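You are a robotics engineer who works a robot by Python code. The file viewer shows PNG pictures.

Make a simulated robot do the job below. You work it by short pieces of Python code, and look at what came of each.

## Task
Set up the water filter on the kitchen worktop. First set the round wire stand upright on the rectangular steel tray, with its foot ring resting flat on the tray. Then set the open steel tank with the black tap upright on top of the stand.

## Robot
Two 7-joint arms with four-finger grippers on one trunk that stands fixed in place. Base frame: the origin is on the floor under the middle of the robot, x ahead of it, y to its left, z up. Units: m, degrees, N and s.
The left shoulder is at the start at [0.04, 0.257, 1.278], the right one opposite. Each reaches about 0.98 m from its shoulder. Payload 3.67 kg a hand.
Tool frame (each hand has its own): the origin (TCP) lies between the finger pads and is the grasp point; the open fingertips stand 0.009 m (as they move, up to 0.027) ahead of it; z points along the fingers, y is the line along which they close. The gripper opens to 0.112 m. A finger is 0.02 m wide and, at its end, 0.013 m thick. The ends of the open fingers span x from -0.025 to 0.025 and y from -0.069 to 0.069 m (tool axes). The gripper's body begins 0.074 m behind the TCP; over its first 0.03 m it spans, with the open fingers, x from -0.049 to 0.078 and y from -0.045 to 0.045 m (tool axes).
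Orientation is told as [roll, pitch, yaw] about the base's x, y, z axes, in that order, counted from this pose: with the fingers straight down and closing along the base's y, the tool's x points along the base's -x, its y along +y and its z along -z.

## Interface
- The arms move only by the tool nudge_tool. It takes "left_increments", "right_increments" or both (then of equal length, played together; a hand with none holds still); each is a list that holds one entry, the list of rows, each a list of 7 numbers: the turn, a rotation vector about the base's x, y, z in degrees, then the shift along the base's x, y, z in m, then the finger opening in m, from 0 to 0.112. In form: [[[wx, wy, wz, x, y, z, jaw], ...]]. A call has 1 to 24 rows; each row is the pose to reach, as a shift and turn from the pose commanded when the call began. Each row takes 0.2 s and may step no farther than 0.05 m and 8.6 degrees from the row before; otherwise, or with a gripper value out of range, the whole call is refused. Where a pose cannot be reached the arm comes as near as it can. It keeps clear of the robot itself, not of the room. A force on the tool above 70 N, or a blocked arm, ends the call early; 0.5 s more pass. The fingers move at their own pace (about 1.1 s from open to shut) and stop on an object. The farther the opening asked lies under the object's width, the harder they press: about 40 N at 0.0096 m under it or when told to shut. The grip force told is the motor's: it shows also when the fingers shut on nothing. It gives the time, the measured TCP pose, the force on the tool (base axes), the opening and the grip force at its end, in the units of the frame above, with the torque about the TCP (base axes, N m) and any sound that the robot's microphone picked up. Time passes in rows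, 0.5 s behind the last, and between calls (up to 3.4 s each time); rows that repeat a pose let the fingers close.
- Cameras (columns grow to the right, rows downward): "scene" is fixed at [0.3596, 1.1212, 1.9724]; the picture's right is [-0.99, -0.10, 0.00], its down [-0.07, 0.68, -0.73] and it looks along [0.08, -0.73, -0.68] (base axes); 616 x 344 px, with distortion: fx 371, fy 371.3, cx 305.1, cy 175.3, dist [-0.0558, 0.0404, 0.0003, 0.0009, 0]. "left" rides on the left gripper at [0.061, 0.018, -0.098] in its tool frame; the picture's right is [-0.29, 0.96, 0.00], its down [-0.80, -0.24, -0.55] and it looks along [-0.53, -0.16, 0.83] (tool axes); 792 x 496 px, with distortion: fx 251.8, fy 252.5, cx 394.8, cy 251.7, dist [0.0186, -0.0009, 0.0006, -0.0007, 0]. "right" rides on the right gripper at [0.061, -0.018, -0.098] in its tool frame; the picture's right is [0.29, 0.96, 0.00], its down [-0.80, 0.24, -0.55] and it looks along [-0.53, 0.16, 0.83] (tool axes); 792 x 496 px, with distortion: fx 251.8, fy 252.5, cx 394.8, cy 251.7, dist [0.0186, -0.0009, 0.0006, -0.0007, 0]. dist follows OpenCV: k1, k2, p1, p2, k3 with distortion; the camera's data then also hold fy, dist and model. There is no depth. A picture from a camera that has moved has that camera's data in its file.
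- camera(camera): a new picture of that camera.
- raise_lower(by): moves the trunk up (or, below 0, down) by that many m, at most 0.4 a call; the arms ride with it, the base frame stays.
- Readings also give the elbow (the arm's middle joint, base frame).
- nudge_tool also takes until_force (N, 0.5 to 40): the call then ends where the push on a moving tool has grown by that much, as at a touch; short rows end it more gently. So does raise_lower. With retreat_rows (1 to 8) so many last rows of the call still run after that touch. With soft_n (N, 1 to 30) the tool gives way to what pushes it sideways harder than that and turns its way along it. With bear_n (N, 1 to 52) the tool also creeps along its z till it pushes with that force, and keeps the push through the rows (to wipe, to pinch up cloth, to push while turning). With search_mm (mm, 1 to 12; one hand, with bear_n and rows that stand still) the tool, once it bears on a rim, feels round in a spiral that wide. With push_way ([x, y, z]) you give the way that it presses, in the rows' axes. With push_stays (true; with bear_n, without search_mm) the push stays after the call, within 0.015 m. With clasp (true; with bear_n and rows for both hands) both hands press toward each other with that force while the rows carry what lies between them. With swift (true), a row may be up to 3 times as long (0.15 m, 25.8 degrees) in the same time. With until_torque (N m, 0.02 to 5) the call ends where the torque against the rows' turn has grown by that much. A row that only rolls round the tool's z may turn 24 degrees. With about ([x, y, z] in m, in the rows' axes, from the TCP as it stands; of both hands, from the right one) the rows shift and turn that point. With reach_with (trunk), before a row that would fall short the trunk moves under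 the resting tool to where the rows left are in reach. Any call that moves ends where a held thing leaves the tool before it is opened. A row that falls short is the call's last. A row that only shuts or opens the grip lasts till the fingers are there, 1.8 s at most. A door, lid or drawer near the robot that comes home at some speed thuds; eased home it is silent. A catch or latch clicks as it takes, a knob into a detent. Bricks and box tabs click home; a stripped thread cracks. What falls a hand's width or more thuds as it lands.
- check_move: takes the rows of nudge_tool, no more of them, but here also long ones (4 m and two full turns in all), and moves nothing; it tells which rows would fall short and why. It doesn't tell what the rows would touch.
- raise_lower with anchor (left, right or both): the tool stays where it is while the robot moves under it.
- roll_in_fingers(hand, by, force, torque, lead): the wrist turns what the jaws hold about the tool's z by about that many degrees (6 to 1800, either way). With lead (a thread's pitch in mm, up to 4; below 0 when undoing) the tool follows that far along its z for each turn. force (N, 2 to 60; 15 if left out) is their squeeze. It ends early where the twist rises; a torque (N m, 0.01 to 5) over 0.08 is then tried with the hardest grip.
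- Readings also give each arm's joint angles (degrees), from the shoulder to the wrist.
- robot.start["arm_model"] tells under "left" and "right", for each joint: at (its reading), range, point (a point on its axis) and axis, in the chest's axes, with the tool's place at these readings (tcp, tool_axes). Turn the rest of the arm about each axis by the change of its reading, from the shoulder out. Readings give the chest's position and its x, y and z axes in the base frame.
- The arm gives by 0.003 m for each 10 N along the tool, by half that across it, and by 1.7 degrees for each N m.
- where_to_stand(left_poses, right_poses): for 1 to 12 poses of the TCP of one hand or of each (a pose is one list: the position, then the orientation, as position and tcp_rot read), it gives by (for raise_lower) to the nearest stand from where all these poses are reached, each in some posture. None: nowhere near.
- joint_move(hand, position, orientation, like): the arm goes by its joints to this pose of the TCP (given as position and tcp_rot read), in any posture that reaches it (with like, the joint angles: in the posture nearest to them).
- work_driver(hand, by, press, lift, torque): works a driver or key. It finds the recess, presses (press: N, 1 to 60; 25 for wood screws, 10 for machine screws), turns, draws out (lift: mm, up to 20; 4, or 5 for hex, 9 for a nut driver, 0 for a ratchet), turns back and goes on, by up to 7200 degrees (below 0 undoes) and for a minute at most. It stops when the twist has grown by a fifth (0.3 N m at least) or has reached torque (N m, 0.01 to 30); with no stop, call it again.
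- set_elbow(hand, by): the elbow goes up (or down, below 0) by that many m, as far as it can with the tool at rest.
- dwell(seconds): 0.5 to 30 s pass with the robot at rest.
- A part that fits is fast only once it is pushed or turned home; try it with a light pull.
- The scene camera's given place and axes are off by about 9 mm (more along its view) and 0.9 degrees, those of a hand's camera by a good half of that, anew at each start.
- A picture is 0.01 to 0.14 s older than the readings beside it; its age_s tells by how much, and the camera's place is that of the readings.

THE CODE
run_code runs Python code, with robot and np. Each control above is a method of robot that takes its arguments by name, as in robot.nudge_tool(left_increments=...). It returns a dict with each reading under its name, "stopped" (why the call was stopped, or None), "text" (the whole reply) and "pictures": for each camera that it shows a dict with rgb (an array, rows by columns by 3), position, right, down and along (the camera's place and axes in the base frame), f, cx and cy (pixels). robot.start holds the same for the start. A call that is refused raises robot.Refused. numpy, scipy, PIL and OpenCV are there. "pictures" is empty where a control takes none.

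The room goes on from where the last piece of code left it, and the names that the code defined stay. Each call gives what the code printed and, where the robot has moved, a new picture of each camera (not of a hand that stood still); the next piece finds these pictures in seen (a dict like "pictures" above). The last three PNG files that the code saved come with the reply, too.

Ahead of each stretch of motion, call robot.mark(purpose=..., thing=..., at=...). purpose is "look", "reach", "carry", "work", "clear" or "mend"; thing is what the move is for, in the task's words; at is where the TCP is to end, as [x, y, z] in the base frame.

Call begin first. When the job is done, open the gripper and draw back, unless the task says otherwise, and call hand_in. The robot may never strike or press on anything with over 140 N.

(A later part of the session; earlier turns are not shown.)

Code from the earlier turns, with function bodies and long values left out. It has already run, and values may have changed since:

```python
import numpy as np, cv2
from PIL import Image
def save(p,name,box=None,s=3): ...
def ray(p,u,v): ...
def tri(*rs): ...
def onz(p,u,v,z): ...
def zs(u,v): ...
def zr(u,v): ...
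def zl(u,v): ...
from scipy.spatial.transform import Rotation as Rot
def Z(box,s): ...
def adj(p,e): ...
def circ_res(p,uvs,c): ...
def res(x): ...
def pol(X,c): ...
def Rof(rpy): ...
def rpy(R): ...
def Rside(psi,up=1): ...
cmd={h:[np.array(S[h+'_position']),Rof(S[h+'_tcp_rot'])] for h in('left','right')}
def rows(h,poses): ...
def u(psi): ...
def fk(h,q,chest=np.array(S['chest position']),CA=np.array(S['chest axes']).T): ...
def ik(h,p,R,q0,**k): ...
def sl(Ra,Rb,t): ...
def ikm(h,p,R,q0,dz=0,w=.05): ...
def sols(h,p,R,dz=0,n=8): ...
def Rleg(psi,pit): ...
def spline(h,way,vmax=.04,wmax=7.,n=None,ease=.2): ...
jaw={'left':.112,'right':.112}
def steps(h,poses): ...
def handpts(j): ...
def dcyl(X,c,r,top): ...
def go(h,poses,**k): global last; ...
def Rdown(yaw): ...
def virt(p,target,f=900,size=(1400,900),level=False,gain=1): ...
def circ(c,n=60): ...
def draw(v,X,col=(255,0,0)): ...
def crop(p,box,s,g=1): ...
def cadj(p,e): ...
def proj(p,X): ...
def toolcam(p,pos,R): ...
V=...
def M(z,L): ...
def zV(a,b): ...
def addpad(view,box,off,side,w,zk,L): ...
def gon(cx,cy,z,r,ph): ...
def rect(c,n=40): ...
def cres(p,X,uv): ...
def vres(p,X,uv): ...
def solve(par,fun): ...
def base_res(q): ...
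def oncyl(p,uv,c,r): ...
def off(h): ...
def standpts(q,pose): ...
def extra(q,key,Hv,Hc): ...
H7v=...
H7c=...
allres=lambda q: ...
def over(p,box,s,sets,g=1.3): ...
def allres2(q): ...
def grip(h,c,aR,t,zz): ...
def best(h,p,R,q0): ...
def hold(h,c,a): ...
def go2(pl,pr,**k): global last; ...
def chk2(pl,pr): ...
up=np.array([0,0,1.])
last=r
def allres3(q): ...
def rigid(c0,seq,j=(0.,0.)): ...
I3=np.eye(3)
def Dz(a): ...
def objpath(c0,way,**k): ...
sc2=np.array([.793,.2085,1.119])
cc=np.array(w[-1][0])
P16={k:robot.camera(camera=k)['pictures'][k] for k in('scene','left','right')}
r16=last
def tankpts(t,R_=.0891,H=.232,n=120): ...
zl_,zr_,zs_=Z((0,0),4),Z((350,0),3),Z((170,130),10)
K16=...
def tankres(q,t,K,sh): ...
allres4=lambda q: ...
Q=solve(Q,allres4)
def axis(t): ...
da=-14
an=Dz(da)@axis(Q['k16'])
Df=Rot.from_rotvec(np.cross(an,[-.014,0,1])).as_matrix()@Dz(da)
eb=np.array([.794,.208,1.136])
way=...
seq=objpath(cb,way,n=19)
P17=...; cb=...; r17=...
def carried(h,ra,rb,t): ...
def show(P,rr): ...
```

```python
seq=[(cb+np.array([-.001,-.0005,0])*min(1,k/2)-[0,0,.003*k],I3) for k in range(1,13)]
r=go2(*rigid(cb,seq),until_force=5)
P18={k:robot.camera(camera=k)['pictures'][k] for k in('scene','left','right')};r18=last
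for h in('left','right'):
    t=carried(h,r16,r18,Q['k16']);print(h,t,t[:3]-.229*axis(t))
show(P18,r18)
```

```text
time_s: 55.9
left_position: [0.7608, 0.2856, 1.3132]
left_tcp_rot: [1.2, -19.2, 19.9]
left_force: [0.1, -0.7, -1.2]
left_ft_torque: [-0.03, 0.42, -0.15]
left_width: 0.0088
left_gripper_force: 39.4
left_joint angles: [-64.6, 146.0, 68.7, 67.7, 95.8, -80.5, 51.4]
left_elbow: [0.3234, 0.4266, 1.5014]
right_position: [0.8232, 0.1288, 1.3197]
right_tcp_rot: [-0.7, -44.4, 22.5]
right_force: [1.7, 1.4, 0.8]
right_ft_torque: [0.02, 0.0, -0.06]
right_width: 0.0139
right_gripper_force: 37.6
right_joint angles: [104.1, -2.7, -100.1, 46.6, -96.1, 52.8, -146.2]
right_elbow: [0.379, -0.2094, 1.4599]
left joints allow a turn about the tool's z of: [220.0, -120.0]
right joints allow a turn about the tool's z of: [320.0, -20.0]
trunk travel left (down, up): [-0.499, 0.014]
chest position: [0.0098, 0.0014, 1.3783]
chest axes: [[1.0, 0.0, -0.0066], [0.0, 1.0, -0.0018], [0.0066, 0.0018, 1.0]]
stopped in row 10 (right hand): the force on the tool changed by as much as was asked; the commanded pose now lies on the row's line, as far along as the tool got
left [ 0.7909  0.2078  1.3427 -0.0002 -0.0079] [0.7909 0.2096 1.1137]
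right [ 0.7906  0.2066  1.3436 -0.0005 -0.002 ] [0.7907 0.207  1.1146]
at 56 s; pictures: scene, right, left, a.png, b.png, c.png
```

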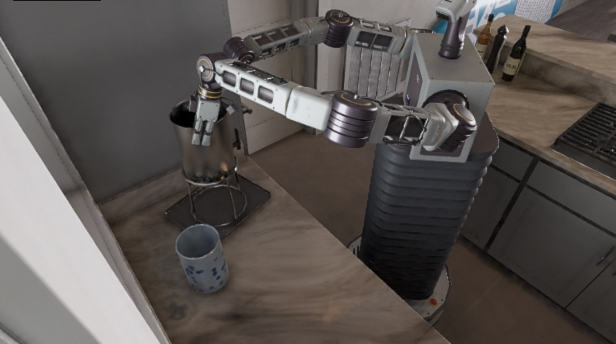

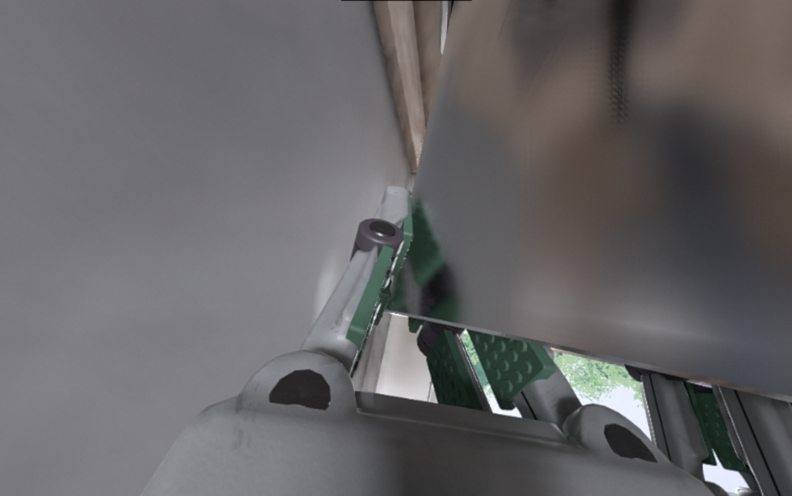

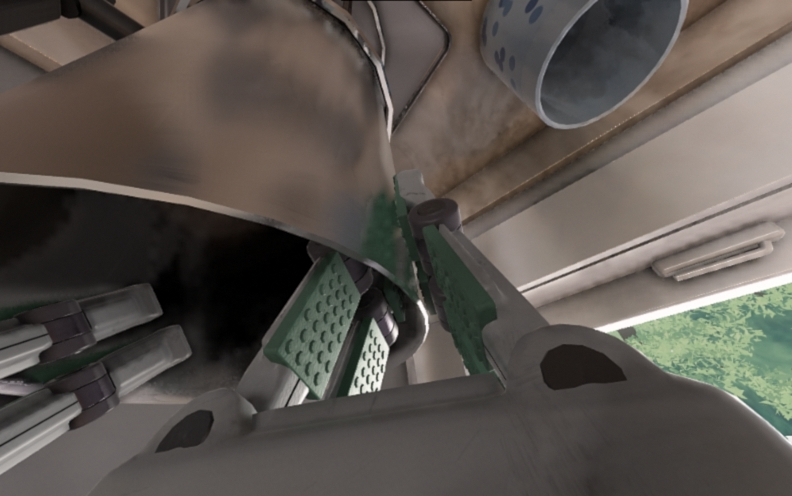

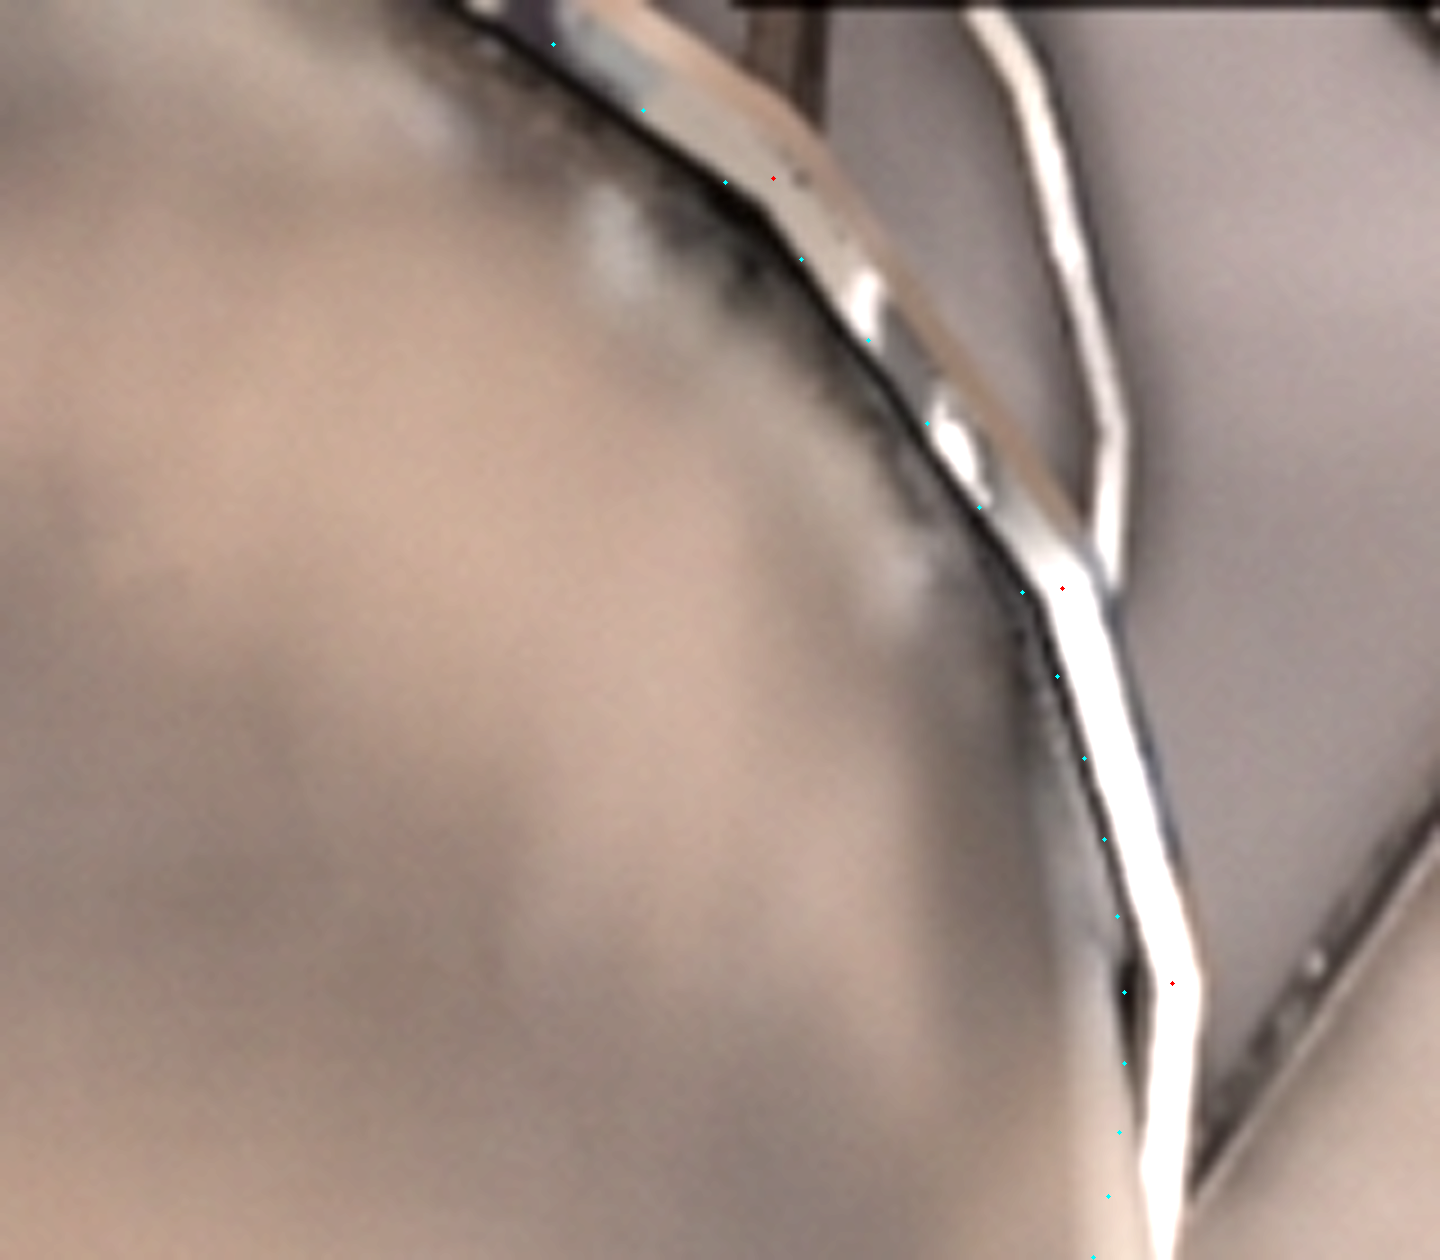

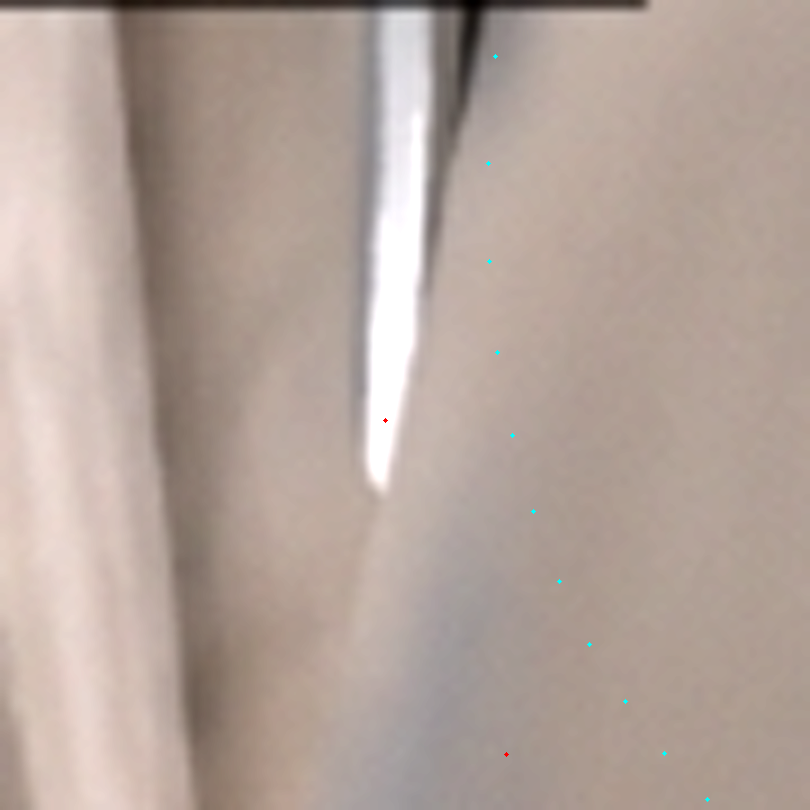

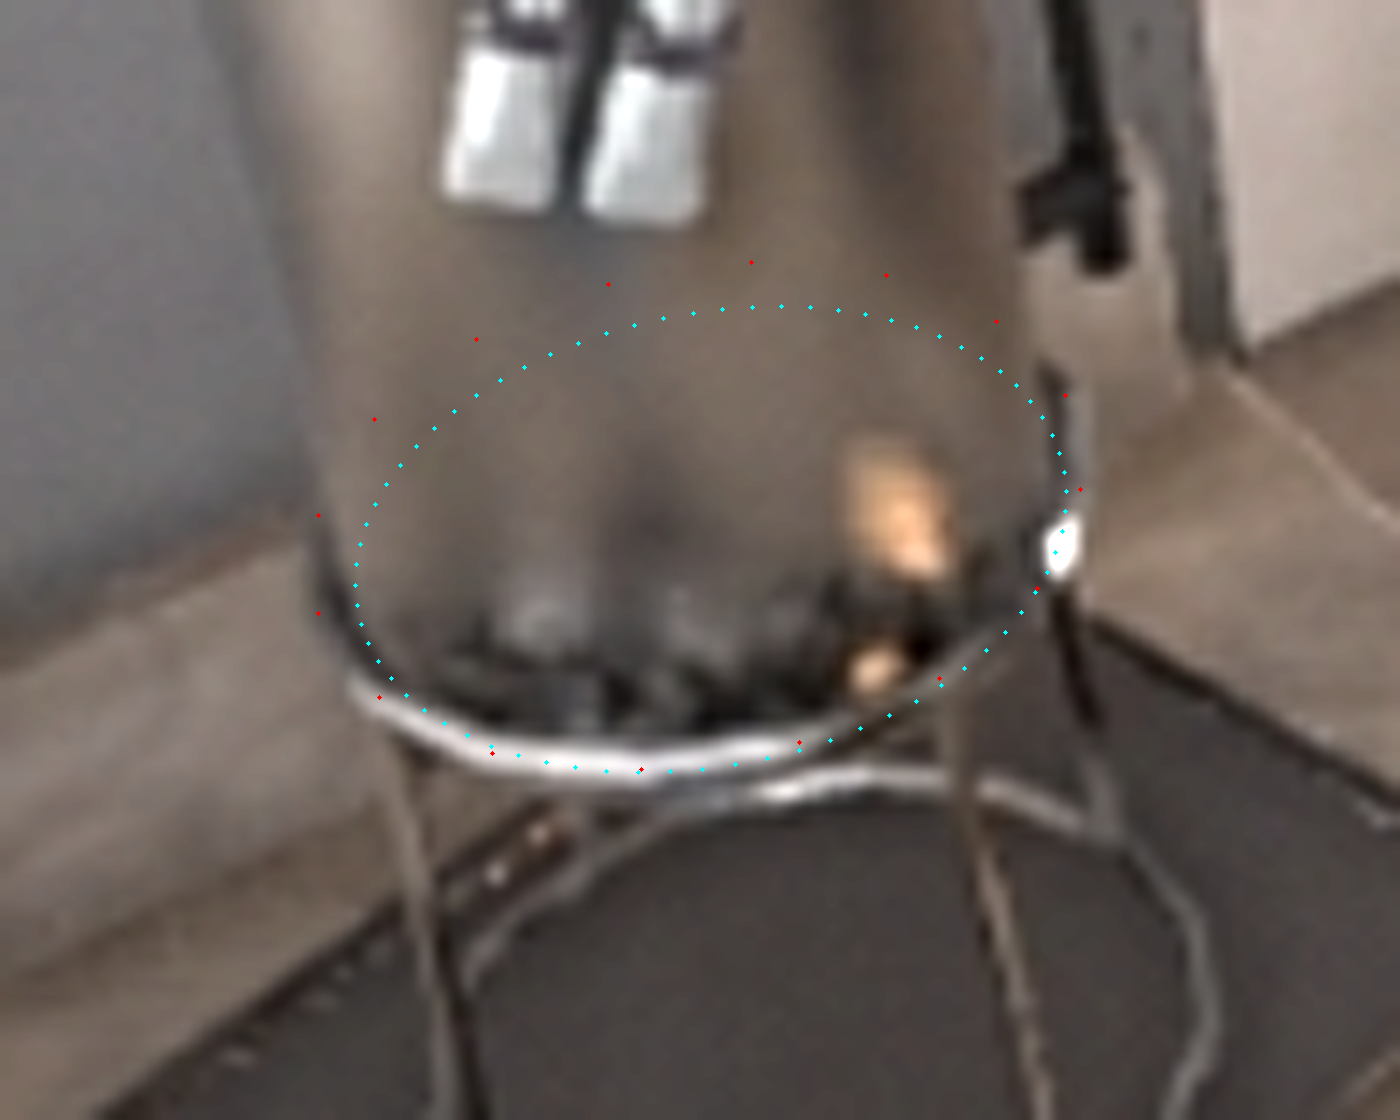

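```python
pl0,RL=cmd['left'];pr0,RR=cmd['right'];f_=u(21)
eL=pl0+[-.17,.02,.09];eR=pr0+[-.2,-.05,.09]
robot.mark(purpose='clear',thing='open steel tank with the black tap',at=list(map(float,eL)))
jaw['left']=jaw['right']=.042
pl=[(pl0,RL,.042)]+spline('left',[(pl0+.035*up-.008*f_,RL,.042),(pl0+.075*up-.02*f_,RL,.042),(pl0+.088*up-.06*f_,RL,.05),(eL,RL,.09)],n=11)
pr=[(pr0,RR,.042)]+spline('right',[(pr0+.035*up-.006*f_,RR,.042),(pr0+.075*up-.02*f_,RR,.042),(pr0+.088*up-.06*f_,RR,.05),(eR,RR,.09)],n=11)
print(steps('left',pl),steps('right',pr))
if chk2(pl,pr):
    r=go2(pl,pr)
    P19={k:robot.camera(camera=k)['pictures'][k] for k in('scene','left','right')}
    sets=[(circ([.793,.208,1.3405,.0889]),(255,0,0)),(standpts(Q,Q['h7'])['top'],(0,255,0)),(standpts(Q,Q['h7'])['foot'],(0,255,0)),(circ(Q['cup'],24),(255,255,0)),(rect(Q['tray'],6),(255,255,0))]
    Image.fromarray(over(cadj(P19['scene'],Q['es']),(130,80,310,300),6,sets,1.7)).save('a.png')
    Image.fromarray(over(cadj(P19['left'],Q['el']),(0,0,600,400),2,sets,1.3)).save('b.png')
```

```text
(12, np.float64(0.02696337962078375), np.float64(1.0478681050220504e-15)) (12, np.float64(0.029500980185303203), np.float64(1.947684017151476e-15))
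every row is in reach
time_s: 59.2
left_position: [0.5895, 0.3032, 1.4031]
left_tcp_rot: [0.7, -19.9, 20.4]
left_force: [-0.5, 0.4, 0.3]
left_ft_torque: [0.01, 0.0, 0.0]
left_width: 0.0906
left_gripper_force: 0.1
left_joint angles: [-46.4, 125.4, 68.9, 101.1, 98.4, -92.2, 62.9]
left_elbow: [0.2105, 0.5241, 1.5304]
right_position: [0.6212, 0.0771, 1.4109]
right_tcp_rot: [-0.2, -45.0, 22.1]
right_force: [1.3, 0.0, -0.2]
right_ft_torque: [0.03, 0.01, 0.0]
right_width: 0.0905
right_gripper_force: 0.1
right_joint angles: [121.1, 22.1, -97.7, 98.0, -99.4, 64.8, -119.2]
right_elbow: [0.3311, -0.3601, 1.5505]
left joints allow a turn about the tool's z of: [230.0, -110.0]
right joints allow a turn about the tool's z of: [330.0, -50.0]
trunk travel left (down, up): [-0.499, 0.014]
chest position: [0.0068, 0.0014, 1.3788]
chest axes: [[1.0, -0.0001, -0.0048], [0.0001, 1.0, -0.0014], [0.0048, 0.0014, 1.0]]
at 59 s; pictures: scene, right, left, a.png, b.png
```

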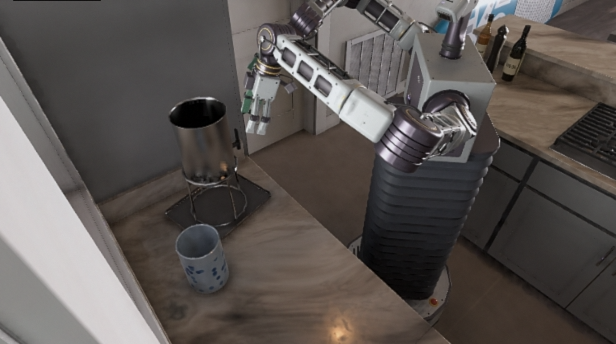

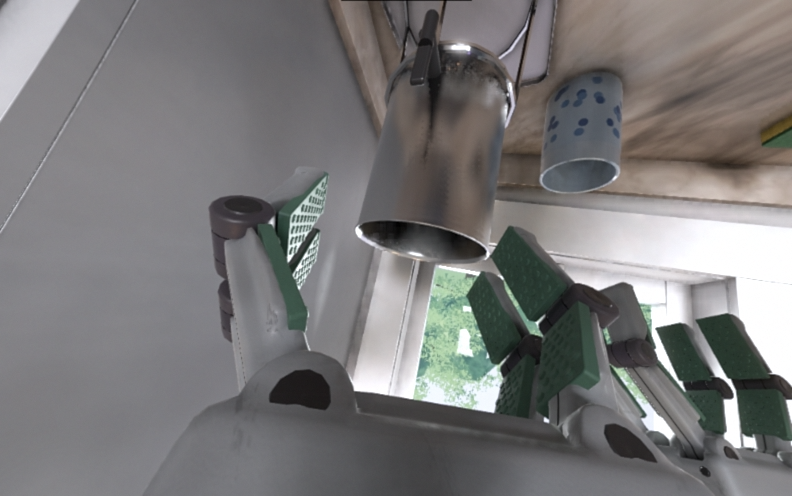

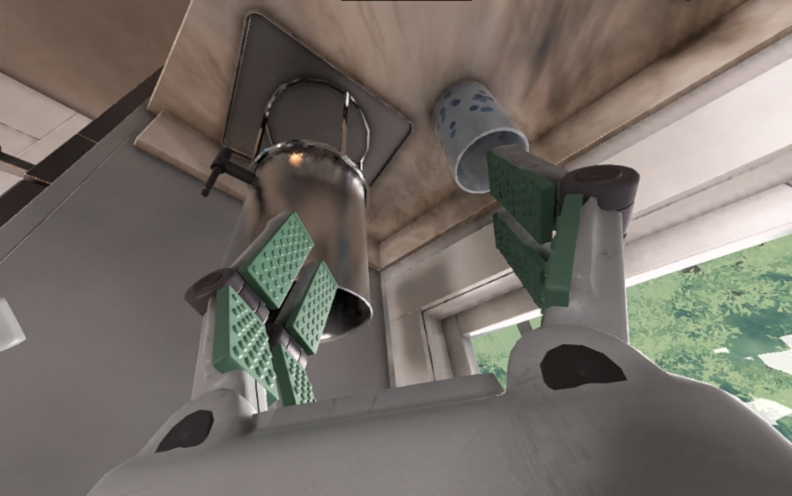

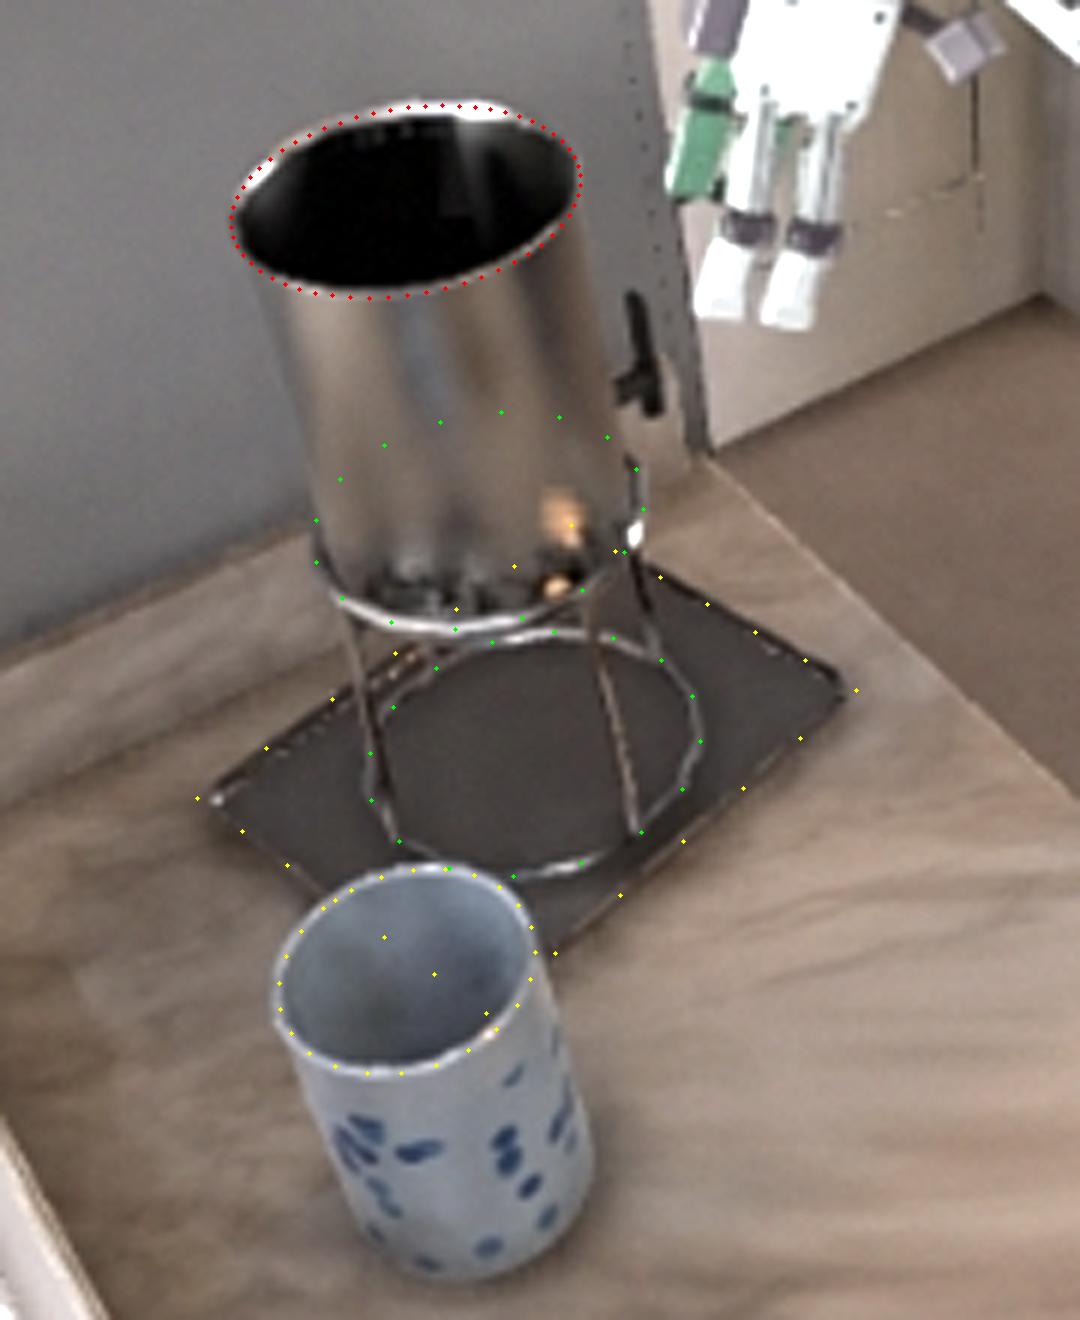

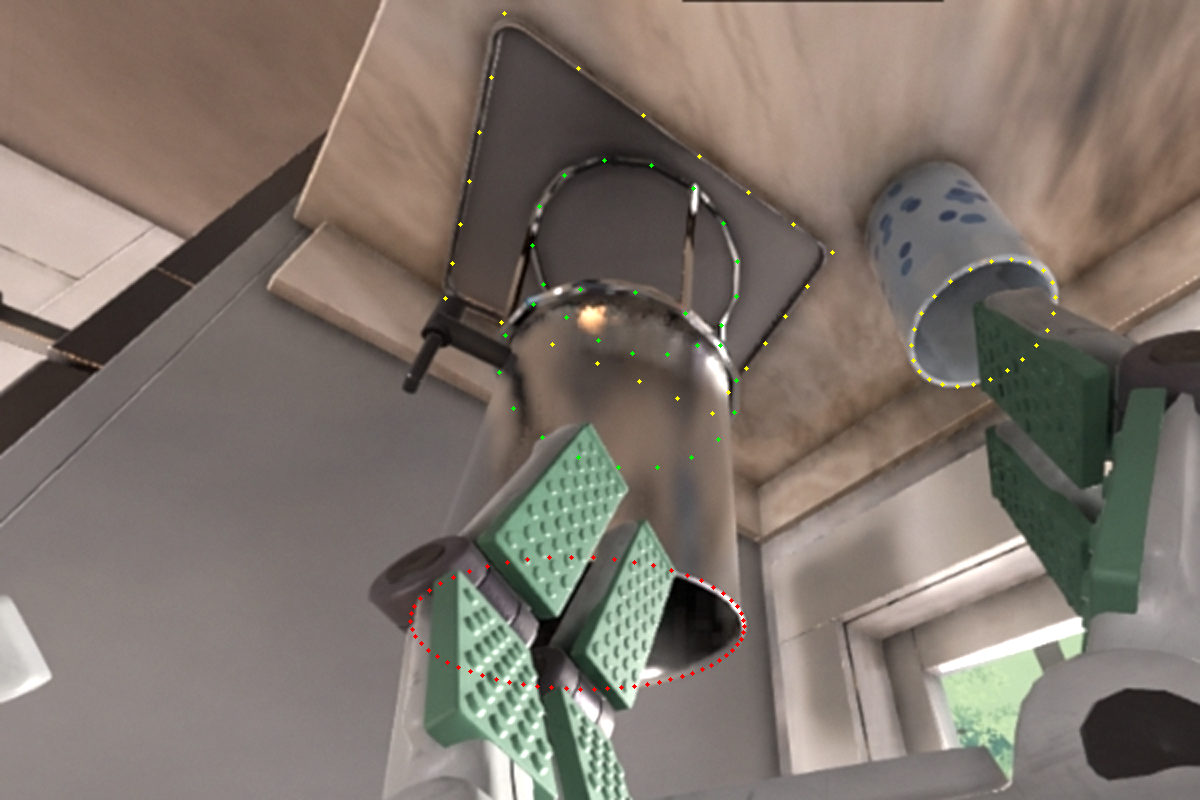

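Request:
hand_in()

```text
Handed in.
```

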